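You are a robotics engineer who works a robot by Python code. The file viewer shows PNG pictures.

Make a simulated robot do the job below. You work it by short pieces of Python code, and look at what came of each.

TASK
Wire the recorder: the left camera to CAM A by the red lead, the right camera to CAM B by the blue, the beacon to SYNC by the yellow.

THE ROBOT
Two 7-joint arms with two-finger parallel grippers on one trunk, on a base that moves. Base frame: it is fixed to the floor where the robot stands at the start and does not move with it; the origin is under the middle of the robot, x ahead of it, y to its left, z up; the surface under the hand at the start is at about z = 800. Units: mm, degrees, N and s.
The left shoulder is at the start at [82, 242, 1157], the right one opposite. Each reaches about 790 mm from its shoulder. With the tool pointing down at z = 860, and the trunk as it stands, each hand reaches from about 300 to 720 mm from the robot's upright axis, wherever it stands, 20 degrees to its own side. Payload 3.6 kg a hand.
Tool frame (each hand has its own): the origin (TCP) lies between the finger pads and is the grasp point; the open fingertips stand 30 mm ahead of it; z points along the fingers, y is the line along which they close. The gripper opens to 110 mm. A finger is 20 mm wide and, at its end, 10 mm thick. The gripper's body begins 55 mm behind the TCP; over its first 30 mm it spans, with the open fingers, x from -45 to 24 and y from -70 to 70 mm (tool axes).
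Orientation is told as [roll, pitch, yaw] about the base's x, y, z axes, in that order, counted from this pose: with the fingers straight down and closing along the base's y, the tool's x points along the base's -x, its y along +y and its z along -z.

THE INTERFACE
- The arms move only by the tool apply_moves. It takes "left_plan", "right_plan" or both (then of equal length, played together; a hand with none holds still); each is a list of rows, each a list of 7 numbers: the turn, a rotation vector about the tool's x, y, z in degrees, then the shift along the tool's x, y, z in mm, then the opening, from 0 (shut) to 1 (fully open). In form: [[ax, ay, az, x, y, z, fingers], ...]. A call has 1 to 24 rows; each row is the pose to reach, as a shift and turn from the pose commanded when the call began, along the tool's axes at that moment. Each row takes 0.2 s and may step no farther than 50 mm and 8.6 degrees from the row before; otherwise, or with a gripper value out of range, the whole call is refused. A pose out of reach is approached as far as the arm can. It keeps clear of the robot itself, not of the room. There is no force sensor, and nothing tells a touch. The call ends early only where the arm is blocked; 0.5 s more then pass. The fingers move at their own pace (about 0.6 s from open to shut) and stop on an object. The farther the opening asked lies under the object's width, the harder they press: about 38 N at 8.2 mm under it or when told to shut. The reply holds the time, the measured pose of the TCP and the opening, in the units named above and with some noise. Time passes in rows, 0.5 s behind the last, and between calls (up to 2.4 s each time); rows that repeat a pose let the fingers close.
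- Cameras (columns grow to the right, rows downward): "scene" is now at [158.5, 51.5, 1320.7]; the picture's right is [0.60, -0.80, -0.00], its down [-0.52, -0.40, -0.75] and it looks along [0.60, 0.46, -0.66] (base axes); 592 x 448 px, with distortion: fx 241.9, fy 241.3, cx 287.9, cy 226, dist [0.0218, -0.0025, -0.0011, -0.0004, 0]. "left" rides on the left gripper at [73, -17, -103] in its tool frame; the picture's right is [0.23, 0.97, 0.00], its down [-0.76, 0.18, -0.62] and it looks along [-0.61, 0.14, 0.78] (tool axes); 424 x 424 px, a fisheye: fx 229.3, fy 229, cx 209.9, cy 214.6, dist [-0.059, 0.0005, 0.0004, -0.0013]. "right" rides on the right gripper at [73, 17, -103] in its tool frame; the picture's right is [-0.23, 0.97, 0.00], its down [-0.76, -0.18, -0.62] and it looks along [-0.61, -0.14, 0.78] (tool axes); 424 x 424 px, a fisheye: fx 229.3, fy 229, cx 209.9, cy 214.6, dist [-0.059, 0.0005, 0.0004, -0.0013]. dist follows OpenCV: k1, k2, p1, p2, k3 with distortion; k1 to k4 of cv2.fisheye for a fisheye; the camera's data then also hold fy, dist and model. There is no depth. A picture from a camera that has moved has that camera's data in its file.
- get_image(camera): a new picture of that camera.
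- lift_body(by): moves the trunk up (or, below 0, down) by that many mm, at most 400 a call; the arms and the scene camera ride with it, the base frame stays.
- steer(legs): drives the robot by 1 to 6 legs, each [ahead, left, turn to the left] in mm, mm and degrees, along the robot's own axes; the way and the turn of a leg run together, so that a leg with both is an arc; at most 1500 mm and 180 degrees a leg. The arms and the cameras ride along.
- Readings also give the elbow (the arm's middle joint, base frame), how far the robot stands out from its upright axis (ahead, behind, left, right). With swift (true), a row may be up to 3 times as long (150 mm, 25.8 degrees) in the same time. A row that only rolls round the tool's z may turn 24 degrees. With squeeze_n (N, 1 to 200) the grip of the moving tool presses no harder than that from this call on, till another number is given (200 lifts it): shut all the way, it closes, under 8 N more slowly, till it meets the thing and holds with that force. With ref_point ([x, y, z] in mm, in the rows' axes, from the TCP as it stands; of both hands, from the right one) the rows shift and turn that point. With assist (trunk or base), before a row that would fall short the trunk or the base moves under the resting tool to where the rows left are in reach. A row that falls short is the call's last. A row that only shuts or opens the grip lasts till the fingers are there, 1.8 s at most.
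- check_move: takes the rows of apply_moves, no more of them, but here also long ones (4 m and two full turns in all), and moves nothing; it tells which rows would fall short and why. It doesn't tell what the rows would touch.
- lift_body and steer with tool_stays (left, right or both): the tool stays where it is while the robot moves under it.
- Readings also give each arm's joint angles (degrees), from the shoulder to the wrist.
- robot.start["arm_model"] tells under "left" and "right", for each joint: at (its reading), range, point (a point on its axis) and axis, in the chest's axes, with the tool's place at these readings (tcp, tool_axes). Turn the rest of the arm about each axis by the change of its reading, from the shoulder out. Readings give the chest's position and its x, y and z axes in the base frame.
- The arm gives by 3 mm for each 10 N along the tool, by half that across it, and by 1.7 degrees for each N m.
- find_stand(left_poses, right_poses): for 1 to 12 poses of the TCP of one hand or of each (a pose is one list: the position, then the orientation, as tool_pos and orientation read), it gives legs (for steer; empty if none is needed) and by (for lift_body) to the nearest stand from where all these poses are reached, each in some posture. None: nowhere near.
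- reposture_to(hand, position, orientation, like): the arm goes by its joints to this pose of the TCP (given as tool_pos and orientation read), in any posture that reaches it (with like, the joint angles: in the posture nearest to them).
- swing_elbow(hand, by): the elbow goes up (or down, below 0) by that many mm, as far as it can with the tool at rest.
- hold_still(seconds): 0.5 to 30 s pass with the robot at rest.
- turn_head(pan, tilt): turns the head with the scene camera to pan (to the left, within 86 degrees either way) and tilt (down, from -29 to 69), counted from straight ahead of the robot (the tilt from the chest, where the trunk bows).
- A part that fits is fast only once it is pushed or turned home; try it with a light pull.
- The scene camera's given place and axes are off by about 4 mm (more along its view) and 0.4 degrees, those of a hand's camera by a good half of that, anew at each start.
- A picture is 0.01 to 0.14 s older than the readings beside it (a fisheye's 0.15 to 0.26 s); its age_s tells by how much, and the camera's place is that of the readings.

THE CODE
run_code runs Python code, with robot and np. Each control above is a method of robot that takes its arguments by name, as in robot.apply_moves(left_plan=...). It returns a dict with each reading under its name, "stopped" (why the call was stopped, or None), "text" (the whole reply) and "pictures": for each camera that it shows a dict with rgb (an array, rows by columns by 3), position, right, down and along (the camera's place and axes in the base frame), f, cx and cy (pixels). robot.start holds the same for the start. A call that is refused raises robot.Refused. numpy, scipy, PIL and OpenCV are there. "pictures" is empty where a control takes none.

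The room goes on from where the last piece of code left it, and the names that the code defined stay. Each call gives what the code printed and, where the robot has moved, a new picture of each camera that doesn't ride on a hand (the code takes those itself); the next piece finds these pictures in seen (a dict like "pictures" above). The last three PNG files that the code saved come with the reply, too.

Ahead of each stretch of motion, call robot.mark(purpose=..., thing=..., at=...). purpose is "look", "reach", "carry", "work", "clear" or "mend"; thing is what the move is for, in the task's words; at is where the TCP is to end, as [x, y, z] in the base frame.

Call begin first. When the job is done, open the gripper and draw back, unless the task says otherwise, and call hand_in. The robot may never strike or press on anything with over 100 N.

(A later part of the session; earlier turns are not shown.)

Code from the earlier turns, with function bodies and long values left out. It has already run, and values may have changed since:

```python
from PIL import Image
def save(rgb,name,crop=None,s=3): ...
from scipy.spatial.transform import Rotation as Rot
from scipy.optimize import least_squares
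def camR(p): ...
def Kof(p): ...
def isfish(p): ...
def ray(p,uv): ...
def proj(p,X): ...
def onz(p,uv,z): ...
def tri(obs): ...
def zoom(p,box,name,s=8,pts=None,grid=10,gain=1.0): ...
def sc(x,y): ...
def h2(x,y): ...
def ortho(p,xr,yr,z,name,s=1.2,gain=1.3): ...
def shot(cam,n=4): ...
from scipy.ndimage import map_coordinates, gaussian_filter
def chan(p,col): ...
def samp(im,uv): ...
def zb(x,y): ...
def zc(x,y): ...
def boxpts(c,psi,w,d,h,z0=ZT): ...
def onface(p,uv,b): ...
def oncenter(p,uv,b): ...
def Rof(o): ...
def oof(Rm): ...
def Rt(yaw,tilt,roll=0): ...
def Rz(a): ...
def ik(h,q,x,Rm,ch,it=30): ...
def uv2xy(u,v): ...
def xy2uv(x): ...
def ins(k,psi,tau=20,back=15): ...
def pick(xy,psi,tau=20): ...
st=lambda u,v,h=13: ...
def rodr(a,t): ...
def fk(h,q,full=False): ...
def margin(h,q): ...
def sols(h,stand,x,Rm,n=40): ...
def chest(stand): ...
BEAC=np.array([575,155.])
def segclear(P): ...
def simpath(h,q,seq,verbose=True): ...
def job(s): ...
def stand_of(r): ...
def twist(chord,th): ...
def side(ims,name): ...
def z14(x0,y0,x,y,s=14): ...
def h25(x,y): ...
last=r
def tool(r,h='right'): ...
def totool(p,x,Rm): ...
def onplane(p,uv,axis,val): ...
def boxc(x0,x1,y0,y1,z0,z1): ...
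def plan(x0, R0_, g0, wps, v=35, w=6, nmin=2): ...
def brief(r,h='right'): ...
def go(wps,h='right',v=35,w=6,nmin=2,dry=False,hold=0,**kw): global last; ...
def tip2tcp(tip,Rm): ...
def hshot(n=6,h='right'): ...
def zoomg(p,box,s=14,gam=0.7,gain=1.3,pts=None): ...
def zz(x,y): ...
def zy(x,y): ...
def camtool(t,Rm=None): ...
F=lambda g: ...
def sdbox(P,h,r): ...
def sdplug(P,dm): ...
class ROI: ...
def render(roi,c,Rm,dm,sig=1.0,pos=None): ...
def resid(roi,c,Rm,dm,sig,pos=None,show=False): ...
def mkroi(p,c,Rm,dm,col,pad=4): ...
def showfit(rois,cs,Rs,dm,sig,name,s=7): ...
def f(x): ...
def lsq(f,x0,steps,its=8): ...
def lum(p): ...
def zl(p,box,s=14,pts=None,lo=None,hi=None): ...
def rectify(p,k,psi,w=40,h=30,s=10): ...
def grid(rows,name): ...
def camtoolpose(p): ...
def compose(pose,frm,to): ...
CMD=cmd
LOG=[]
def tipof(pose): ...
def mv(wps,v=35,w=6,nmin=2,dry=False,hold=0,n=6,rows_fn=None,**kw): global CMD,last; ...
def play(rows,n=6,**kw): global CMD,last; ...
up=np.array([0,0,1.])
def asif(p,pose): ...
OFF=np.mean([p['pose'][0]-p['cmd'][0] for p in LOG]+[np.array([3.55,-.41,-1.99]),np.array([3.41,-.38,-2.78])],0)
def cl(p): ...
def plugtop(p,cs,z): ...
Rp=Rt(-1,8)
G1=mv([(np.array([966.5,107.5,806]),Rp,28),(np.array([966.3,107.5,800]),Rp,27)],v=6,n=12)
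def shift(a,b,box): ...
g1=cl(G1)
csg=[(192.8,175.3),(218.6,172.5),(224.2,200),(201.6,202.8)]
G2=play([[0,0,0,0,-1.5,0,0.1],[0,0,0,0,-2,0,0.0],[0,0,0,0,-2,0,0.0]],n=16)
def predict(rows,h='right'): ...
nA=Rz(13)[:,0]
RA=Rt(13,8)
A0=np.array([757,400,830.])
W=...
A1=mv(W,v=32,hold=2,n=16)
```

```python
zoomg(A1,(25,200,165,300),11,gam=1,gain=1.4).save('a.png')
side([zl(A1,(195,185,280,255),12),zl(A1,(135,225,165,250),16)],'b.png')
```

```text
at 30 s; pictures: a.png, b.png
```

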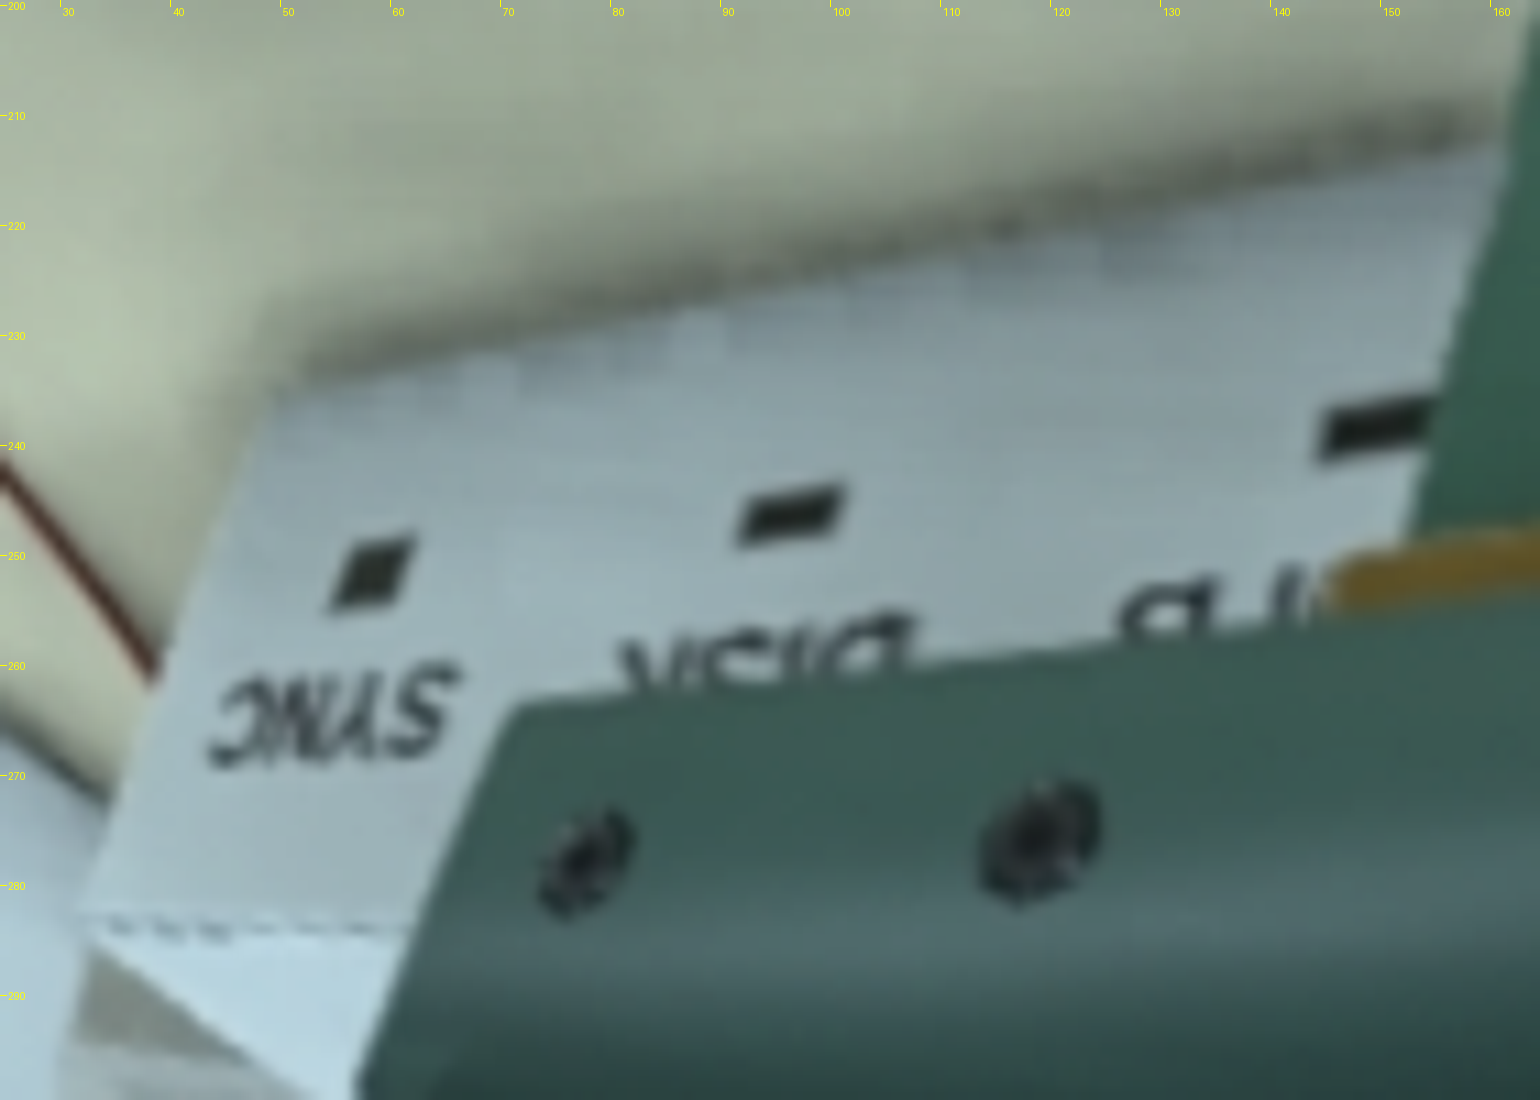

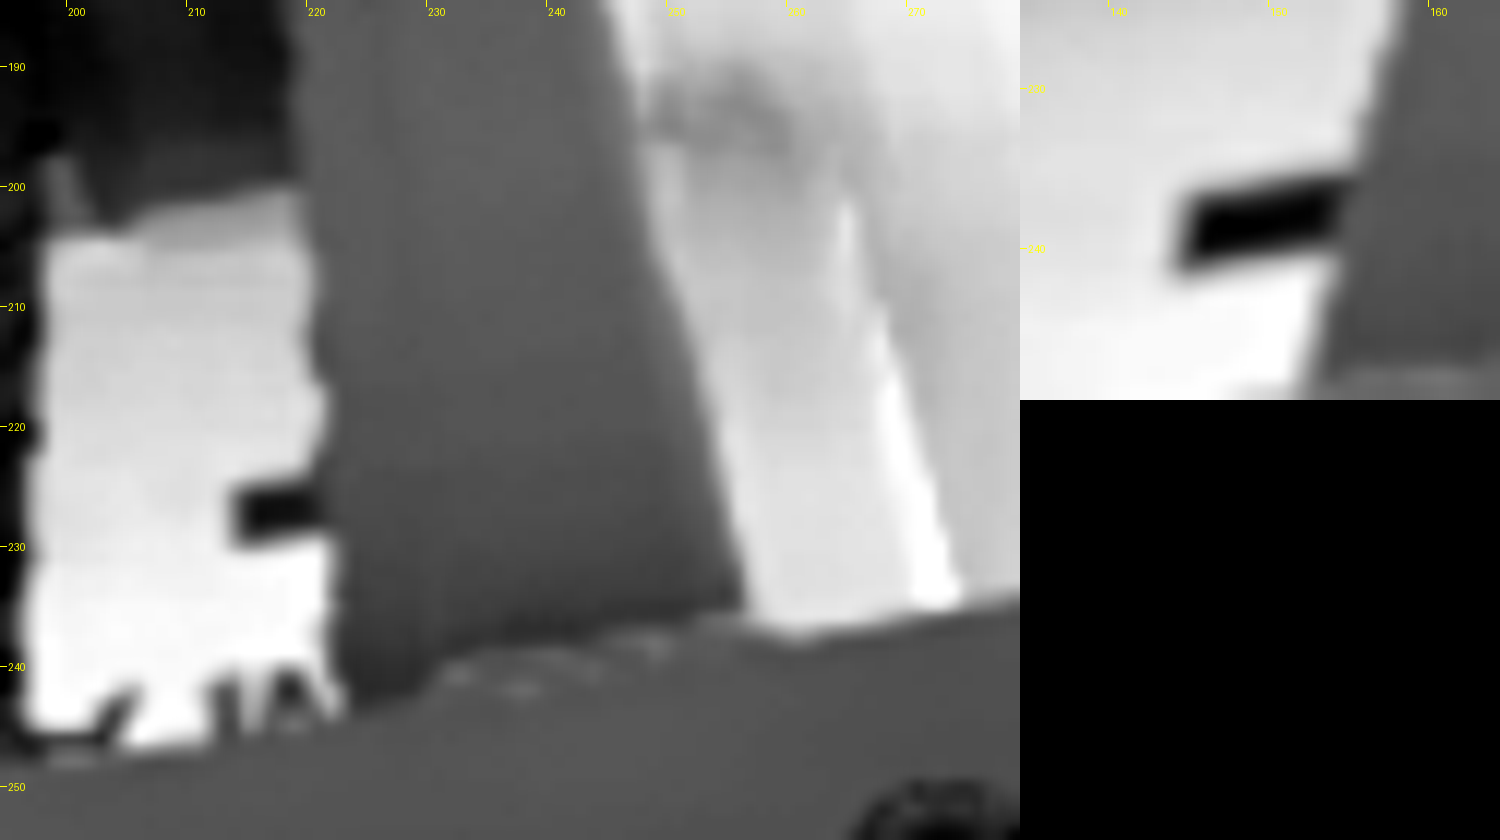

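```python
from scipy.special import erf
from scipy.ndimage import binary_dilation
def gripmask(p,d=2):
    im=p['rgb'].astype(float); r,g,b=im[...,0],im[...,1],im[...,2]
    m=((g-r)/(g+1)>0.24)&(g>b-3)&(g<125)&(g>28)
    m|=(r-g>12)|((r-b>22)&(g<90))|((b-g>25))
    return binary_dilation(m,iterations=d)
def facecoords(p,uv,o,psi):
    n=Rz(psi)[:,0];l=Rz(psi)[:,1]; D=np.atleast_2d(ray(p,uv)); t=((o-p['position'])@n)/(D@n); X=p['position']+D*t[:,None]-o
    return X@l,X[:,2]
def fitslot(p,o,psi,w,h,pad=3.5,sig=0.8,mask=None,free_size=False,extra=None):
    """fit dark rectangle on the face plane through o; returns centre (3D on that plane), size, rms"""
    l=Rz(psi)[:,1]; C=np.array([o+l*a+up*b for a in(-w/2-pad,w/2+pad) for b in(-h/2-pad,h/2+pad)]); uv=proj(p,C)
    lo=np.floor(uv.min(0)-1).astype(int);hi=np.ceil(uv.max(0)+1).astype(int)
    U,V=np.meshgrid(np.arange(lo[0],hi[0]+1),np.arange(lo[1],hi[1]+1)); U=U.ravel();V=V.ravel(); q=np.c_[U,V].astype(float)
    a,b=facecoords(p,q,o,psi); a1,b1=facecoords(p,q+[1,0],o,psi); a2,b2=facecoords(p,q+[0,1],o,psi)
    ga=np.hypot(a1-a,a2-a);gb=np.hypot(b1-b,b2-b)
    ok=(np.abs(a)<w/2+pad)&(np.abs(b)<h/2+pad)
    if mask is not None: ok&=~mask[V,U]
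    if extra is not None: ok&=extra(U,V,a,b)
    a,b,ga,gb=a[ok],b[ok],ga[ok],gb[ok]; y=lum(p)[V[ok],U[ok]]
    def f(x):
        ww,hh=(x[3],x[4]) if free_size else (w,h); s=x[2]*np.sqrt(2)
        c=(erf((a-x[0]+ww/2)/ga/s)-erf((a-x[0]-ww/2)/ga/s))*(erf((b-x[1]+hh/2)/gb/s)-erf((b-x[1]-hh/2)/gb/s))/4
        A=np.c_[1-c,(1-c)*b,c]; k=np.linalg.lstsq(A,y,rcond=None)[0]; f.k=k; return np.r_[A@k-y,(x[2]-sig)*20]
    r=least_squares(f,[0,0,sig]+([w,h] if free_size else []),loss='soft_l1',f_scale=4); f(r.x)
    return o+l*r.x[0]+up*r.x[1],r.x[2:],np.sqrt(np.mean(r.fun**2)),f.k
a1=cl(A1); M1=gripmask(A1,1)
Image.fromarray((M1*255).astype(np.uint8)).resize((848,848)).save('a.png')
lA=Rz(13)[:,1]
def onf(p,uv,o,psi):
    a,b=facecoords(p,np.array([uv],float),o,psi); return o+Rz(psi)[:,1]*a[0]+up*b[0]
for nm,uv,w,h,fs in[('S',(58.4,251.8),12.5,9,True),('D',(96.5,246.3),13,5.5,True),('B',(150.5,238.5),13,5.5,False),('A',(220.5,226.7),13,5.5,False)]:
    o=onf(a1,uv,A0,13); c,x,rms,k=fitslot(a1,o,13,w,h,mask=M1,free_size=fs); print(nm,c,(c-A0)@lA,proj(a1,c),x,round(rms,1),k)
for uv in[(50,235),(100,224),(158,213),(255,196)]: print('bottom',onf(a1,uv,A0,13))
print('top',onf(a1,(45,284),A0,13))
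```

```text
S [806.01 187.7  831.29] -217.88176392267692 [ 58.35 251.74] [ 0.71 13.32  9.79] 2.3 [120.06   0.39  33.52]
D [789.91 257.45 831.5 ] -146.2954123364241 [ 96.39 246.4 ] [ 0.79 13.81  5.97] 2.4 [115.95   0.35  25.29]
B [773.96 326.55 831.79] -75.38299812088552 [150.29 238.26] [0.96] 3.1 [111.43   0.66  15.33]
A [757.89 396.15 831.95] -3.9559816219330255 [220.86 226.51] [0.97] 3.1 [119.43   1.04  19.08]
bottom [815.24 147.75 796.12]
bottom [791.37 251.14 796.08]
bottom [773.03 330.58 797.65]
bottom [749.43 432.8  799.8 ]
top [807.42 181.6  880.73]
at 30 s; pictures: a.png
```

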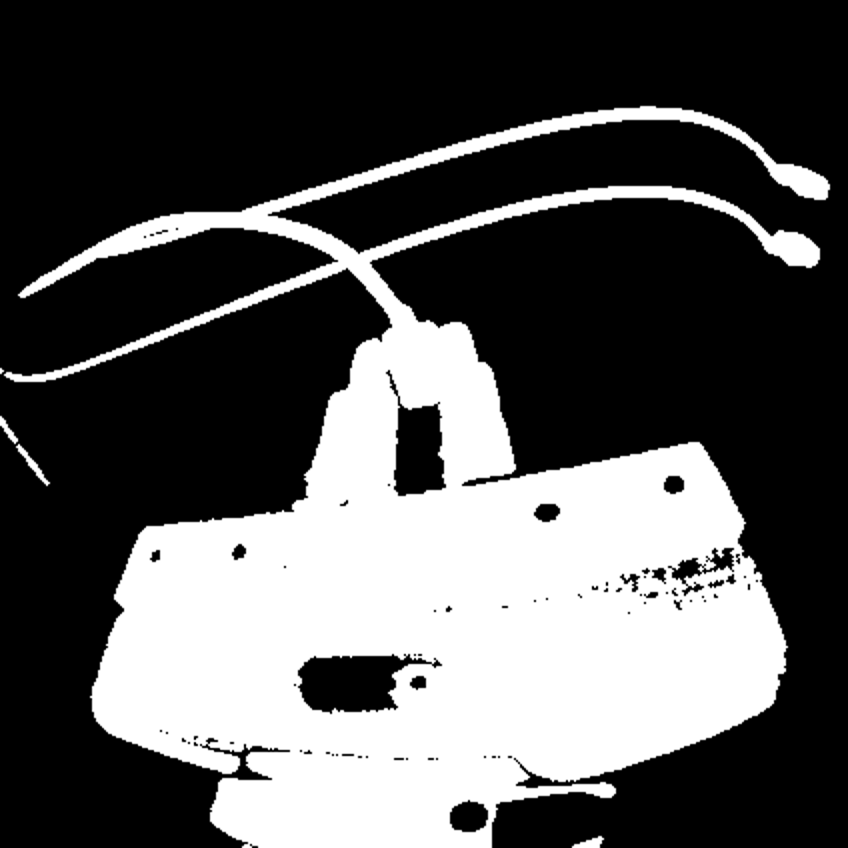

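```python
def handcam(p,tau): return asif(p,(-Rt(0,tau)[:,2]*30,Rt(0,tau)))
hc=handcam(A1,8); print('cam in level hand frame',hc['position'])
for zt in(8,9,10):
    rt=[onz(hc,a,zt-0.3) for a in[(191,176.5),(217,170.8)]]; ft=[onz(hc,a,zt-0.2) for a in[(202.5,203.4),(219.5,200)]]
    rb=[onplane(hc,a,0,np.mean(rt,0)[0]) for a in[(192,165.6),(215.5,161.3)]]
    bl=[onz(hc,a,zt-3.4) for a in[(206.5,206.3),(219,204.3)]]
    print(zt,'rear top',np.round(rt,1).tolist(),'rear bot',np.round(rb,1).tolist(),'front',np.round(ft,1).tolist(),'blade',np.round(bl,1).tolist())
Ae=a1['position']+(np.array([757.85,396.4,831.95])-a1['position'])*70/71.43; print('A',Ae,'tip now',tipof((CMD[0]+OFF,CMD[1])))
```

```text
cam in level hand frame [-91.66  18.   122.64]
8 rear top [[-9.9, -9.3, 7.7], [-10.2, 7.4, 7.7]] rear bot [[-10.1, -8.9, -4.3], [-10.1, 7.0, -3.5]] front [[14.3, -8.0, 7.8], [14.2, 4.0, 7.8]] blade [[20.8, -6.6, 4.6], [21.1, 2.5, 4.6]]
9 rear top [[-10.7, -9.0, 8.7], [-10.9, 7.5, 8.7]] rear bot [[-10.8, -8.7, -3.2], [-10.8, 7.1, -2.4]] front [[13.4, -7.8, 8.8], [13.3, 4.2, 8.8]] blade [[19.9, -6.4, 5.6], [20.2, 2.6, 5.6]]
10 rear top [[-11.4, -8.8, 9.7], [-11.6, 7.6, 9.7]] rear bot [[-11.5, -8.5, -2.1], [-11.5, 7.2, -1.3]] front [[12.5, -7.5, 9.8], [12.3, 4.3, 9.8]] blade [[18.9, -6.2, 6.6], [19.2, 2.7, 6.6]]
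A [754.64 396.1  834.71] tip now [690.74 384.7  847.  ]
at 30 s; pictures: none, as the robot has not moved
```

```python
BL=np.array([20.2,-0.4,3.3])
def tipfor(S,psi,d,bl=None):
    bl=BL if bl is None else bl
    return S-Rz(psi)@(bl+np.array([d,0,0]))
A2=mv([(tipfor(Ae,13,12),RA,0)],v=12,hold=2,n=16)
save(A2['rgb'],'a.png',s=2);side([zoomg(A2,(190,190,230,235),16,gam=1),zl(A2,(190,190,230,235),16)],'b.png')
a2=cl(A2); M2=gripmask(A2,1)
for nm,i,w,h,fs in[('S',3,13.2,9.7,True),('D',2,13.5,6,True),('B',1,13.5,6,False),('A',0,13.5,6,False)]:
    o=Ae-lA*70*i; c,x,rms,k=fitslot(a2,o,13,w,h,mask=M2,free_size=fs); print(nm,c,(c-Ae)@lA,proj(a2,c),x,round(rms,1),k)
```

```text
t 31.6 stop None tip [722.57 388.17 831.85] ori [ 0.07 -7.88 12.99] gap 15.9 | cam-cmd [ 2.64 -2.01 -1.77] [ 0.07  0.12 -0.01] read-cmd [ 0.67 -2.22 -0.94]
   q [61.6, 48.9, -84.8, 109.3, 81.5, -92.5, 113.0] elb [698.6, 99.4, 1121.4]
S [801.96 191.16 833.54] -210.32927111057236 [ 39.76 245.55] [ 0.64 12.88  9.55] 1.9 [121.62   0.77  39.  ]
D [786.1  259.82 833.72] -139.86328523608444 [ 77.36 238.82] [ 0.76 13.57  6.02] 2.1 [117.8    0.5   29.77]
B [770.3  328.27 833.92] -69.6144359071515 [135.98 228.32] [0.83] 2.6 [110.84   0.74  23.86]
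A [754.51 396.67 834.12] 0.5855881318401264 [218.75 213.46] [1.09] 3.5 [77.08 -0.33 17.27]
at 32 s; pictures: scene, a.png, b.png
```

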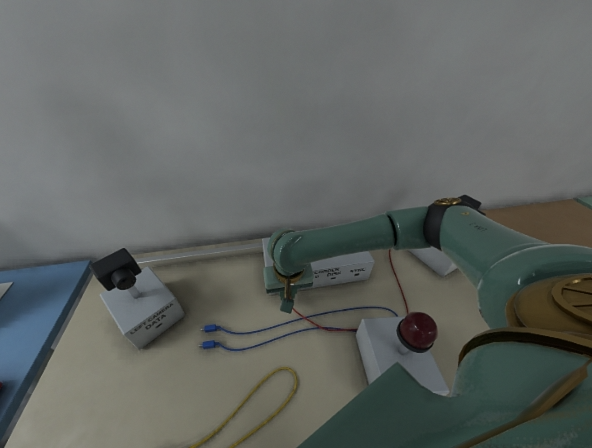

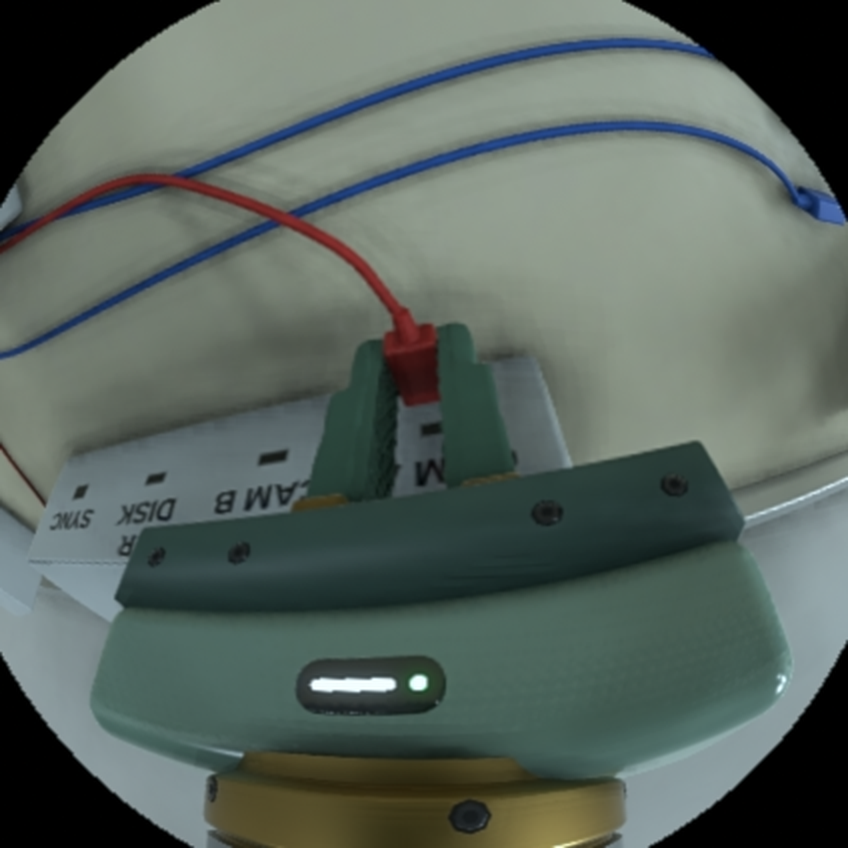

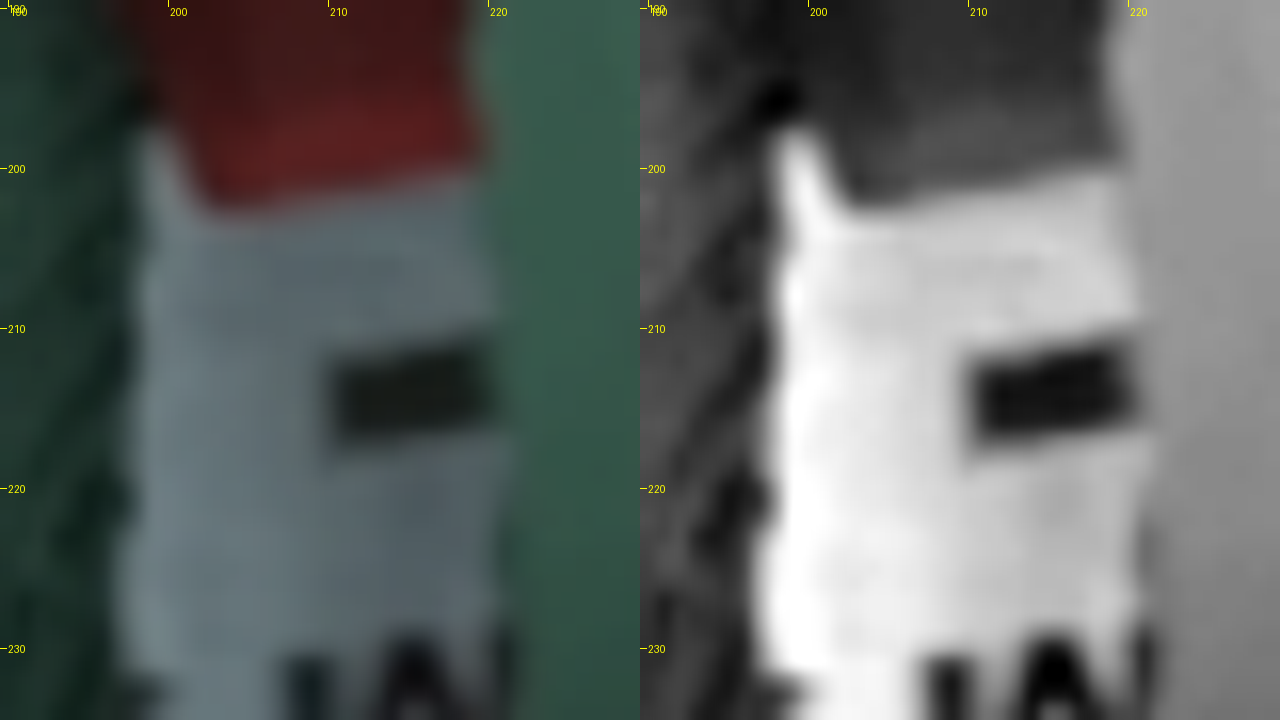

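```python
Ae=a2['position']+(np.array([754.51,396.67,834.12])-a2['position'])*70/70.3; print(Ae)
A3=mv([(tipfor(Ae,13,4.5)+up*1.5,RA,0)],v=6,hold=2,n=24)
side([zoomg(A3,(195,192,227,220),22,gam=1,gain=1.8),zl(A3,(195,192,227,220),22)],'b.png')
def recfit(p,S,psi,idx,show=True):
    q=cl(p); M=gripmask(p,1); l=Rz(psi)[:,1]; out=[]
    for i,w,h in idx:
        c,x,rms,k=fitslot(q,S-l*70*i,psi,w,h,mask=M); out.append([i,(c-S)@l,c[2]-S[2]])
        if show: print(i,'lat',round((c-S)@l+70*i,2),'z',round(c[2]-S[2],2),'px',proj(q,c),x,round(rms,1))
    out=np.array(out); ka=np.polyfit(out[:,0],out[:,1],1); kz=np.polyfit(out[:,0],out[:,2],1)
    X=q['position']+(S+l*ka[1]+up*kz[1]-q['position'])*70/-ka[0]
    print('socket by neighbours, rel. to estimate (n,l,z):',Rz(psi).T@(X-S),'spacing',-ka[0]); return X
X=recfit(A2,Ae,13,[(1,13.5,6),(2,13.5,6),(3,13.2,9.7)])
X=recfit(A3,Ae,13,[(1,13.5,6),(2,13.5,6),(3,13.2,9.7)])
```

```text
[753.98 396.62 834.63]
t 32.5 stop None tip [728.33 392.25 833.52] ori [ 0.02 -7.85 13.  ] gap 15.9 | cam-cmd [ 1.77 -0.11 -1.52] [ 0.02  0.15 -0.  ] read-cmd [ 0.12 -0.83 -2.06]
   q [62.0, 48.6, -84.4, 108.0, 82.1, -92.4, 111.9] elb [698.5, 102.0, 1122.4]
1 lat 0.1 z -0.21 px [135.98 228.32] [0.84] 2.6
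2 lat 0.16 z -0.39 px [ 77.36 238.83] [0.76] 2.1
3 lat -0.02 z -0.6 px [ 39.76 245.54] [0.66] 2.1
socket by neighbours, rel. to estimate (n,l,z): [-0.11  0.21  0.1 ] spacing 70.0610817646868
1 lat 0.03 z 0.07 px [131.82 221.98] [0.86] 2.0
2 lat 0.16 z -0.02 px [ 73.33 233.6 ] [0.74] 2.2
3 lat 0.32 z -0.1 px [ 36.41 241.2 ] [0.68] 2.8
socket by neighbours, rel. to estimate (n,l,z): [ 0.24 -0.16 -0.11] spacing 69.85439122509591
at 33 s; pictures: scene, b.png
```

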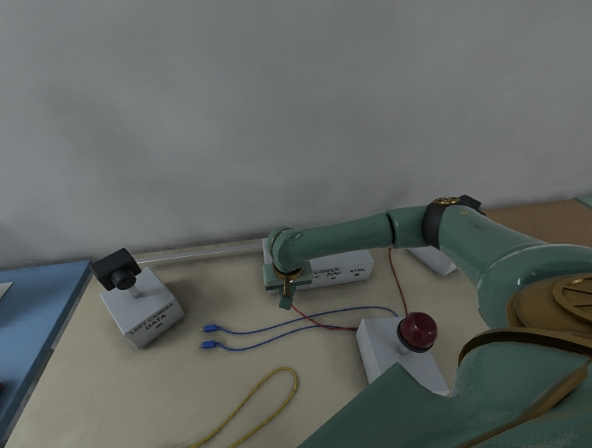

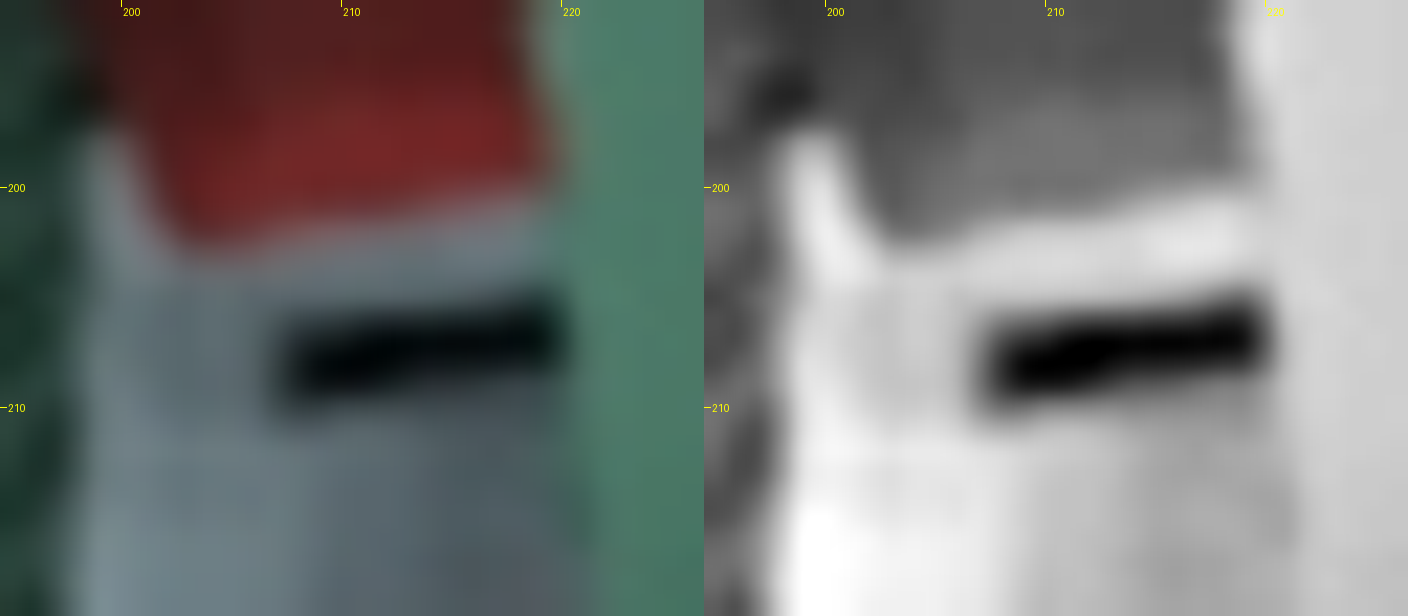

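```python
def bladeprofile(p,S,psi,a0=-4.5,a1=0.5,top=3.0,show=True):
    q=cl(p); U,V=np.meshgrid(np.arange(195,228),np.arange(195,222)); U=U.ravel();V=V.ravel()
    a,b=facecoords(q,np.c_[U,V].astype(float),S,psi); ok=(a>a0)&(a<a1)&(b>top-7.3)&(b<top+4)&~gripmask(p,1)[V,U]
    y=lum(p)[V[ok],U[ok]]; b=b[ok]
    def f(x):
        s=x[2]*np.sqrt(2); e1=.5*(1+erf((b-x[0])/s)); e2=.5*(1+erf((b-x[1])/s))
        A=np.c_[1-e1,e2]; yy=y-x[3]*(e1-e2); k=np.linalg.lstsq(A,yy,rcond=None)[0]; return np.r_[A@k-yy,(x[2]-0.85)*60,(x[3]-17)*2]
    r=least_squares(f,[top-4,top,0.85,17]); print('blade edge, slot top, blur, dark:',r.x,'gap',r.x[1]-r.x[0],'rms',np.sqrt(np.mean(r.fun**2))); return r.x
bladeprofile(A3,Ae,13)
hc=handcam(A3,8)
print(Rz(13).T@(Ae-tipof((CMD[0]+OFF,CMD[1]))))
```

```text
blade edge, slot top, blur, dark: [-0.87  3.19  0.81  8.78] gap 4.05957988785697 rms 4.311756592089252
[24.7 -0.4  1.8]
at 33 s; pictures: none, as the robot has not moved
```

```python
robot.mark(purpose="work",thing="red plug into CAM A",at=[738,394,860])
def rel(S,psi,x,y,z): return S-Rz(psi)@np.array([x,y,z])
def rowsto(pts,Rm,g=0):
    rv=Rot.from_matrix(CMD[1].T@Rm).as_rotvec(degrees=True)
    return [[*map(float,rv),*map(float,CMD[1].T@(tip2tcp(p,Rm)-OFF-CMD[0])),g] for p in pts]
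pts=[rel(Ae,13,x,-0.4,z) for x,z in[(22.6,0.7),(21.3,1.85),(19.7,3.5),(18.1,5.2),(16.5,4.9),(15,4.7),(15,4.7),(15,4.7)]]
A4=play(rowsto(pts,RA),n=24)
side([zoomg(A4,(185,155,235,220),13,gam=1,gain=1.8),zl(A4,(185,155,235,220),13)],'b.png')
NB=[(1,13.5,6),(2,13.5,6),(3,13.2,9.7)]
X=recfit(A4,Ae,13,NB)
print('plug shift in hand',shift(A3,A4,(190,158,219,182)))
```

```text
t 34.2 stop None tip [734.1  392.18 833.49] ori [ 0.   -7.64 13.11] gap 15.9 | cam-cmd [-1.81 -2.34  1.36] [0.   0.36 0.11] read-cmd [-3.43 -2.92  3.34]
   q [62.3, 48.2, -84.1, 106.5, 83.0, -92.2, 110.5] elb [699.8, 105.6, 1127.5]
1 lat 3.17 z 0.79 px [128.78 216.68] [0.84] 2.4
2 lat 6.52 z 0.73 px [ 70.62 229.06] [0.73] 2.0
3 lat 9.83 z 0.62 px [ 34.11 237.3 ] [0.61] 2.0
socket by neighbours, rel. to estimate (n,l,z): [ 5.3  -1.08 -5.  ] spacing 66.66778310380951
plug shift in hand (array([-0.05, -0.12], dtype=float32), 0.990619196153025)
at 34 s; pictures: scene, b.png
```

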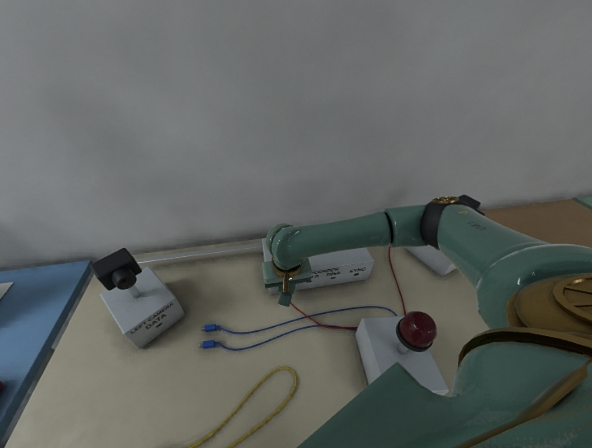

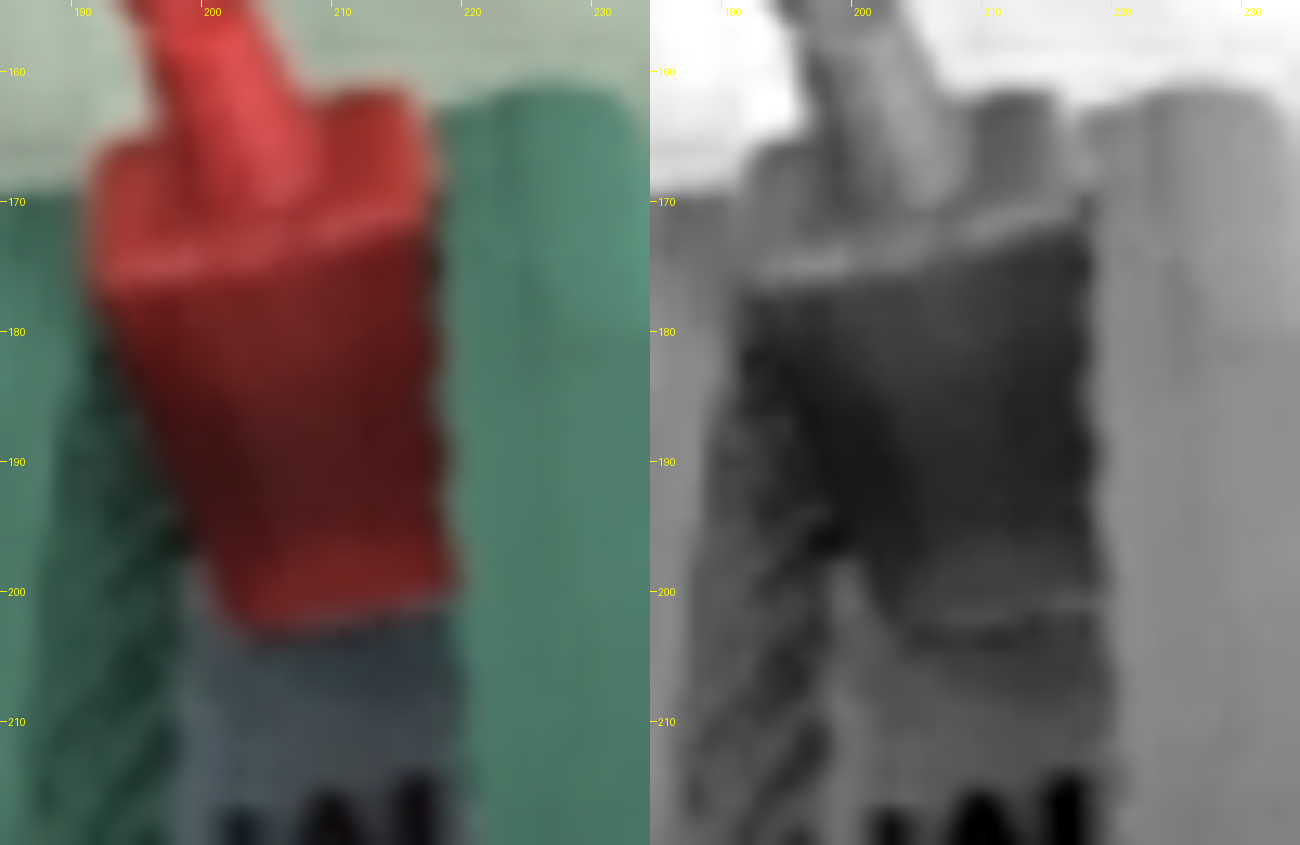

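```python
pts=[rel(Ae,13,x,-0.4,z) for x,z in[(15.5,2.6),(15.5,0.7),(15,0.5),(15,0.5),(15,0.5)]]
A5=play(rowsto(pts,RA),n=24)
side([zoomg(A5,(185,155,235,220),13,gam=1,gain=1.8),zl(A5,(185,155,235,220),13)],'b.png')
X=recfit(A5,Ae,13,NB)
print('plug shift in hand',shift(A3,A5,(190,158,219,182)))
```

```text
t 35.3 stop None tip [733.46 390.7  834.7 ] ori [-0.02 -7.33 13.05] gap 15.9 | cam-cmd [-2.3  -3.77 -1.6 ] [-0.02  0.67  0.05] read-cmd [-3.23 -2.82 -0.66]
   q [62.4, 48.2, -84.1, 106.4, 83.5, -92.4, 110.4] elb [699.8, 105.6, 1127.5]
1 lat -11.01 z 3.56 px [114.72 218.67] [2.47] 16.4
2 lat -8.68 z 4.21 px [ 61.13 230.94] [2.47] 14.8
3 lat -5.01 z 3.54 px [ 28.6  238.09] [0.09] 12.6
socket by neighbours, rel. to estimate (n,l,z): [  4.73 -15.69  -1.56] spacing 67.00080157095462
plug shift in hand (array([-0.03, -0.1 ], dtype=float32), 0.9894292942049786)
at 35 s; pictures: scene, b.png
```

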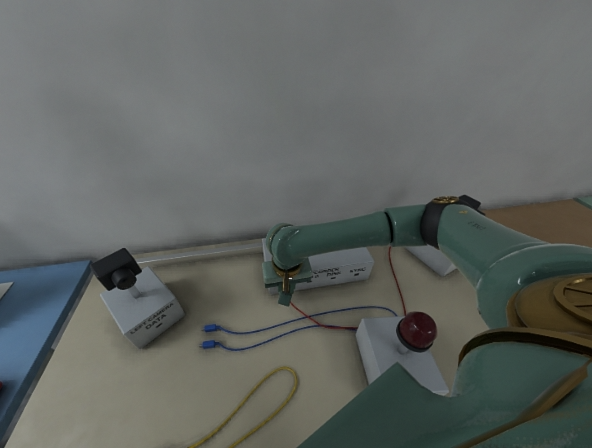

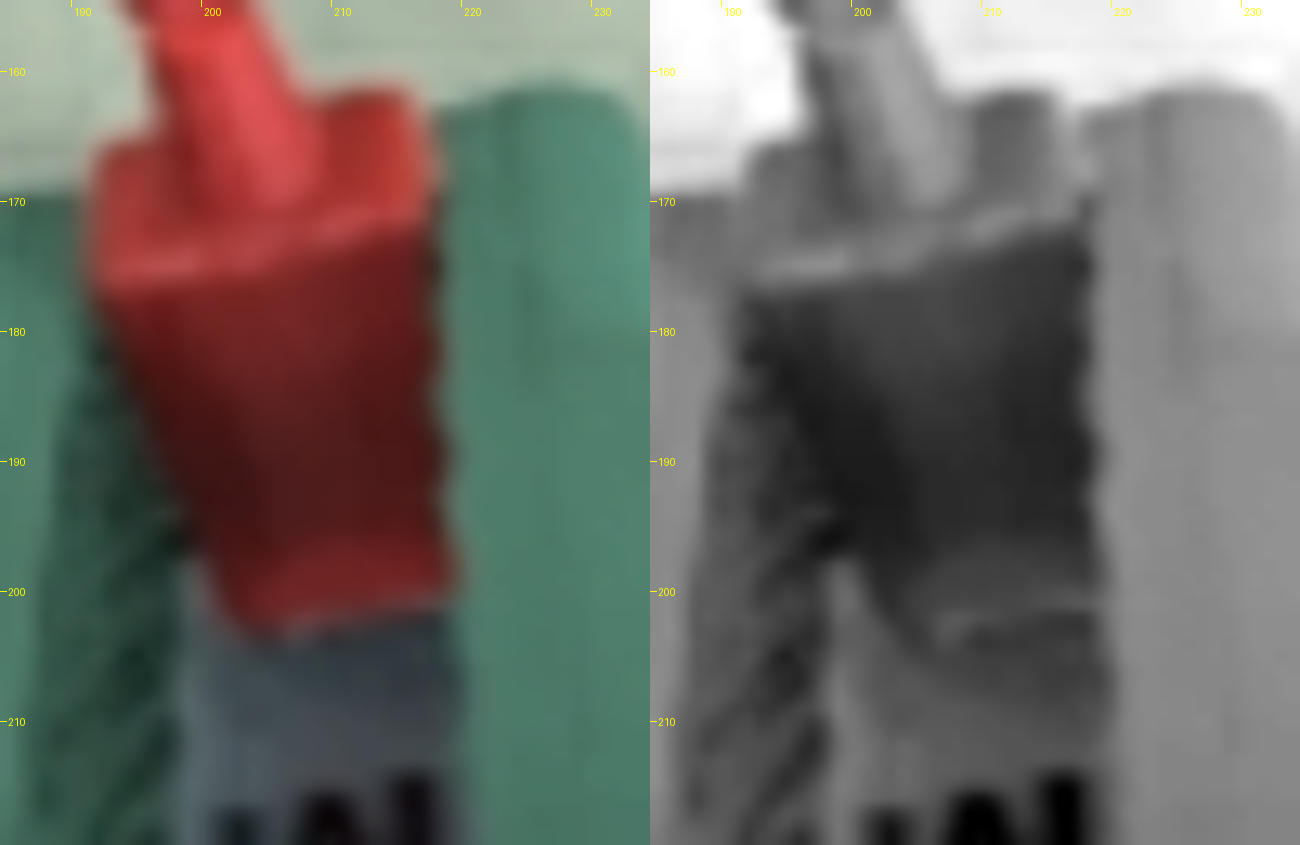

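```python
def darkest(p,uv,r=6):
    Y=gaussian_filter(lum(p),1.3); u,v=np.round(uv).astype(int); c=Y[v-r:v+r+1,u-r:u+r+1].copy(); c[gripmask(p,2)[v-r:v+r+1,u-r:u+r+1]]=255
    j,i=np.unravel_index(np.argmin(c),c.shape); return np.array([u-r+i,v-r+j],float)
def recfit(p,S,psi,idx,show=True):
    q=cl(p); M=gripmask(p,1); l=Rz(psi)[:,1]; out=[]
    for i,w,h in idx:
        o=onf(q,darkest(p,proj(q,S-l*70*i)),S,psi)
        for _ in range(2): o,x,rms,k=fitslot(q,o,psi,w,h,mask=M)
        c=o; out.append([i,(c-S)@l,c[2]-S[2]])
        if show: print(i,'lat',round((c-S)@l+70*i,2),'z',round(c[2]-S[2],2),'px',proj(q,c),x,round(rms,1))
    out=np.array(out); ka=np.polyfit(out[:,0],out[:,1],1); kz=np.polyfit(out[:,0],out[:,2],1)
    Xp=S+l*ka[1]+up*kz[1]; X=q['position']+(Xp-q['position'])*70/-ka[0]
    print('socket by neighbours, rel. to estimate (n,l,z):',Rz(psi).T@(X-S),'spacing',-ka[0]); return X,q
ims=[]
for p in(A3,A4,A5):
    X,q=recfit(p,Ae,13,NB)
    C=[X+lA*a+up*b for a in(-6.75,0,6.75) for b in(-3,3)]; print(proj(q,np.array(C)).round(1).tolist())
    ims.append(zl(p,(196,192,224,216),18,pts=proj(q,np.array(C)),lo=15,hi=95))
side(ims,'a.png')
save(A5['rgb'],'b.png',s=2)
```

```text
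1 lat 0.03 z 0.07 px [131.82 221.98] [0.86] 2.0
2 lat 0.16 z -0.02 px [ 73.33 233.6 ] [0.74] 2.2
3 lat 0.31 z -0.09 px [ 36.4 241.2] [0.67] 2.8
socket by neighbours, rel. to estimate (n,l,z): [ 0.24 -0.16 -0.11] spacing 69.85577381710719
[[206.8, 204.9], [207.0, 210.6], [215.6, 203.3], [216.0, 208.9], [224.4, 201.6], [225.1, 207.2]]
1 lat 3.15 z 0.79 px [128.76 216.68] [0.83] 2.5
2 lat 6.21 z 0.74 px [ 70.4  229.12] [0.74] 3.1
3 lat 9.35 z 0.66 px [ 33.89 237.38] [0.69] 3.4
socket by neighbours, rel. to estimate (n,l,z): [ 4.92 -0.81 -4.6 ] spacing 66.89789331417728
[[204.3, 199.1], [204.4, 204.6], [213.2, 197.4], [213.5, 202.9], [222.2, 195.7], [222.7, 201.2]]
1 lat 2.86 z 4.4 px [128.73 216.45] [0.83] 2.6
2 lat 5.53 z 4.25 px [ 70.34 228.89] [0.72] 2.7
3 lat 8.32 z 4.08 px [ 33.88 237.16] [0.68] 3.4
socket by neighbours, rel. to estimate (n,l,z): [ 4.28 -0.62 -0.24] spacing 67.27240908306155
[[204.4, 198.8], [204.5, 204.4], [213.4, 197.1], [213.7, 202.6], [222.4, 195.4], [222.9, 200.9]]
at 35 s; pictures: a.png, b.png
```

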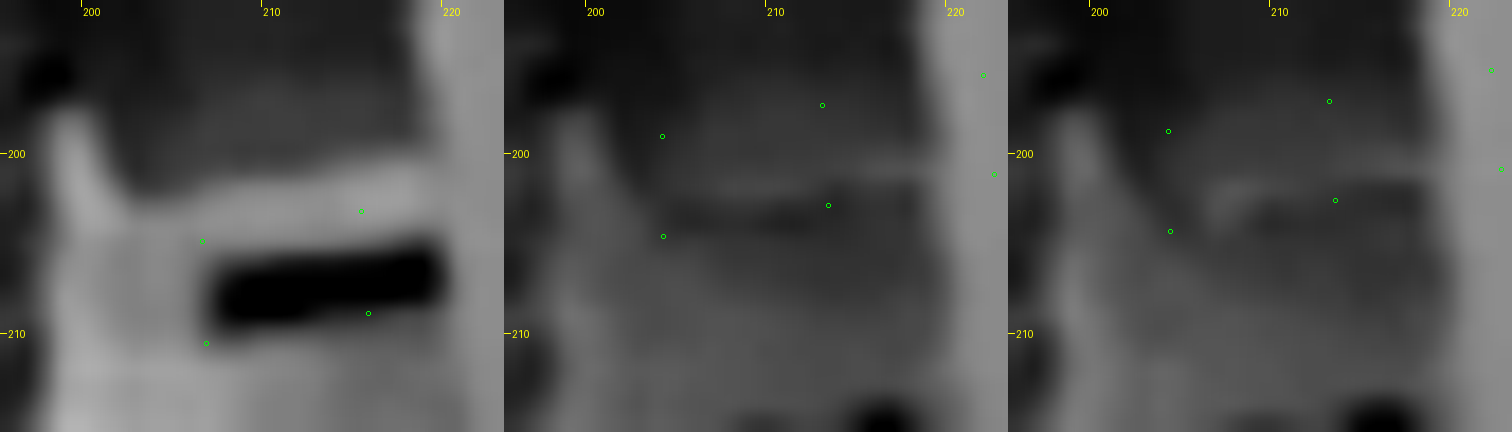

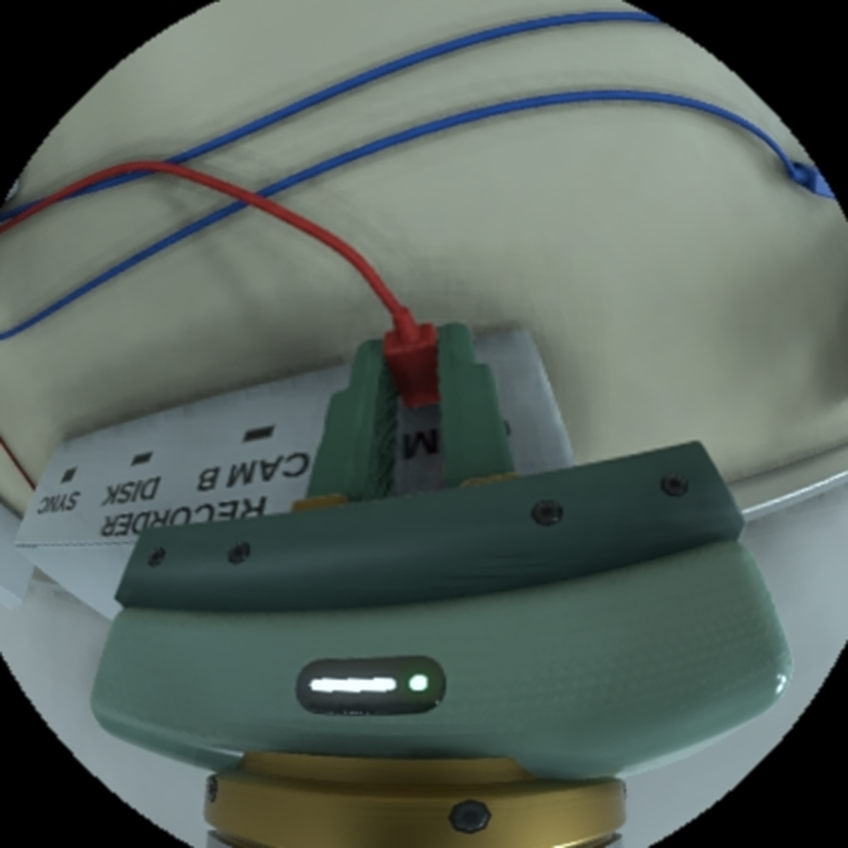

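```python
import os; print(os.cpu_count())
H3,H4_,H5,H6,H7,G1,G2,A1,A2,A3,A4,A5=LOG[:12]
side([zoomg(G2,(108,183,153,240),16),zoomg(H7,(103,168,148,225),16)],'a.png')
side([zoomg(A3,(184,150,224,210),18,gam=0.8),zl(A3,(184,150,224,210),18,lo=20,hi=110)],'b.png')
```

```text
2
at 35 s; pictures: a.png, b.png
```

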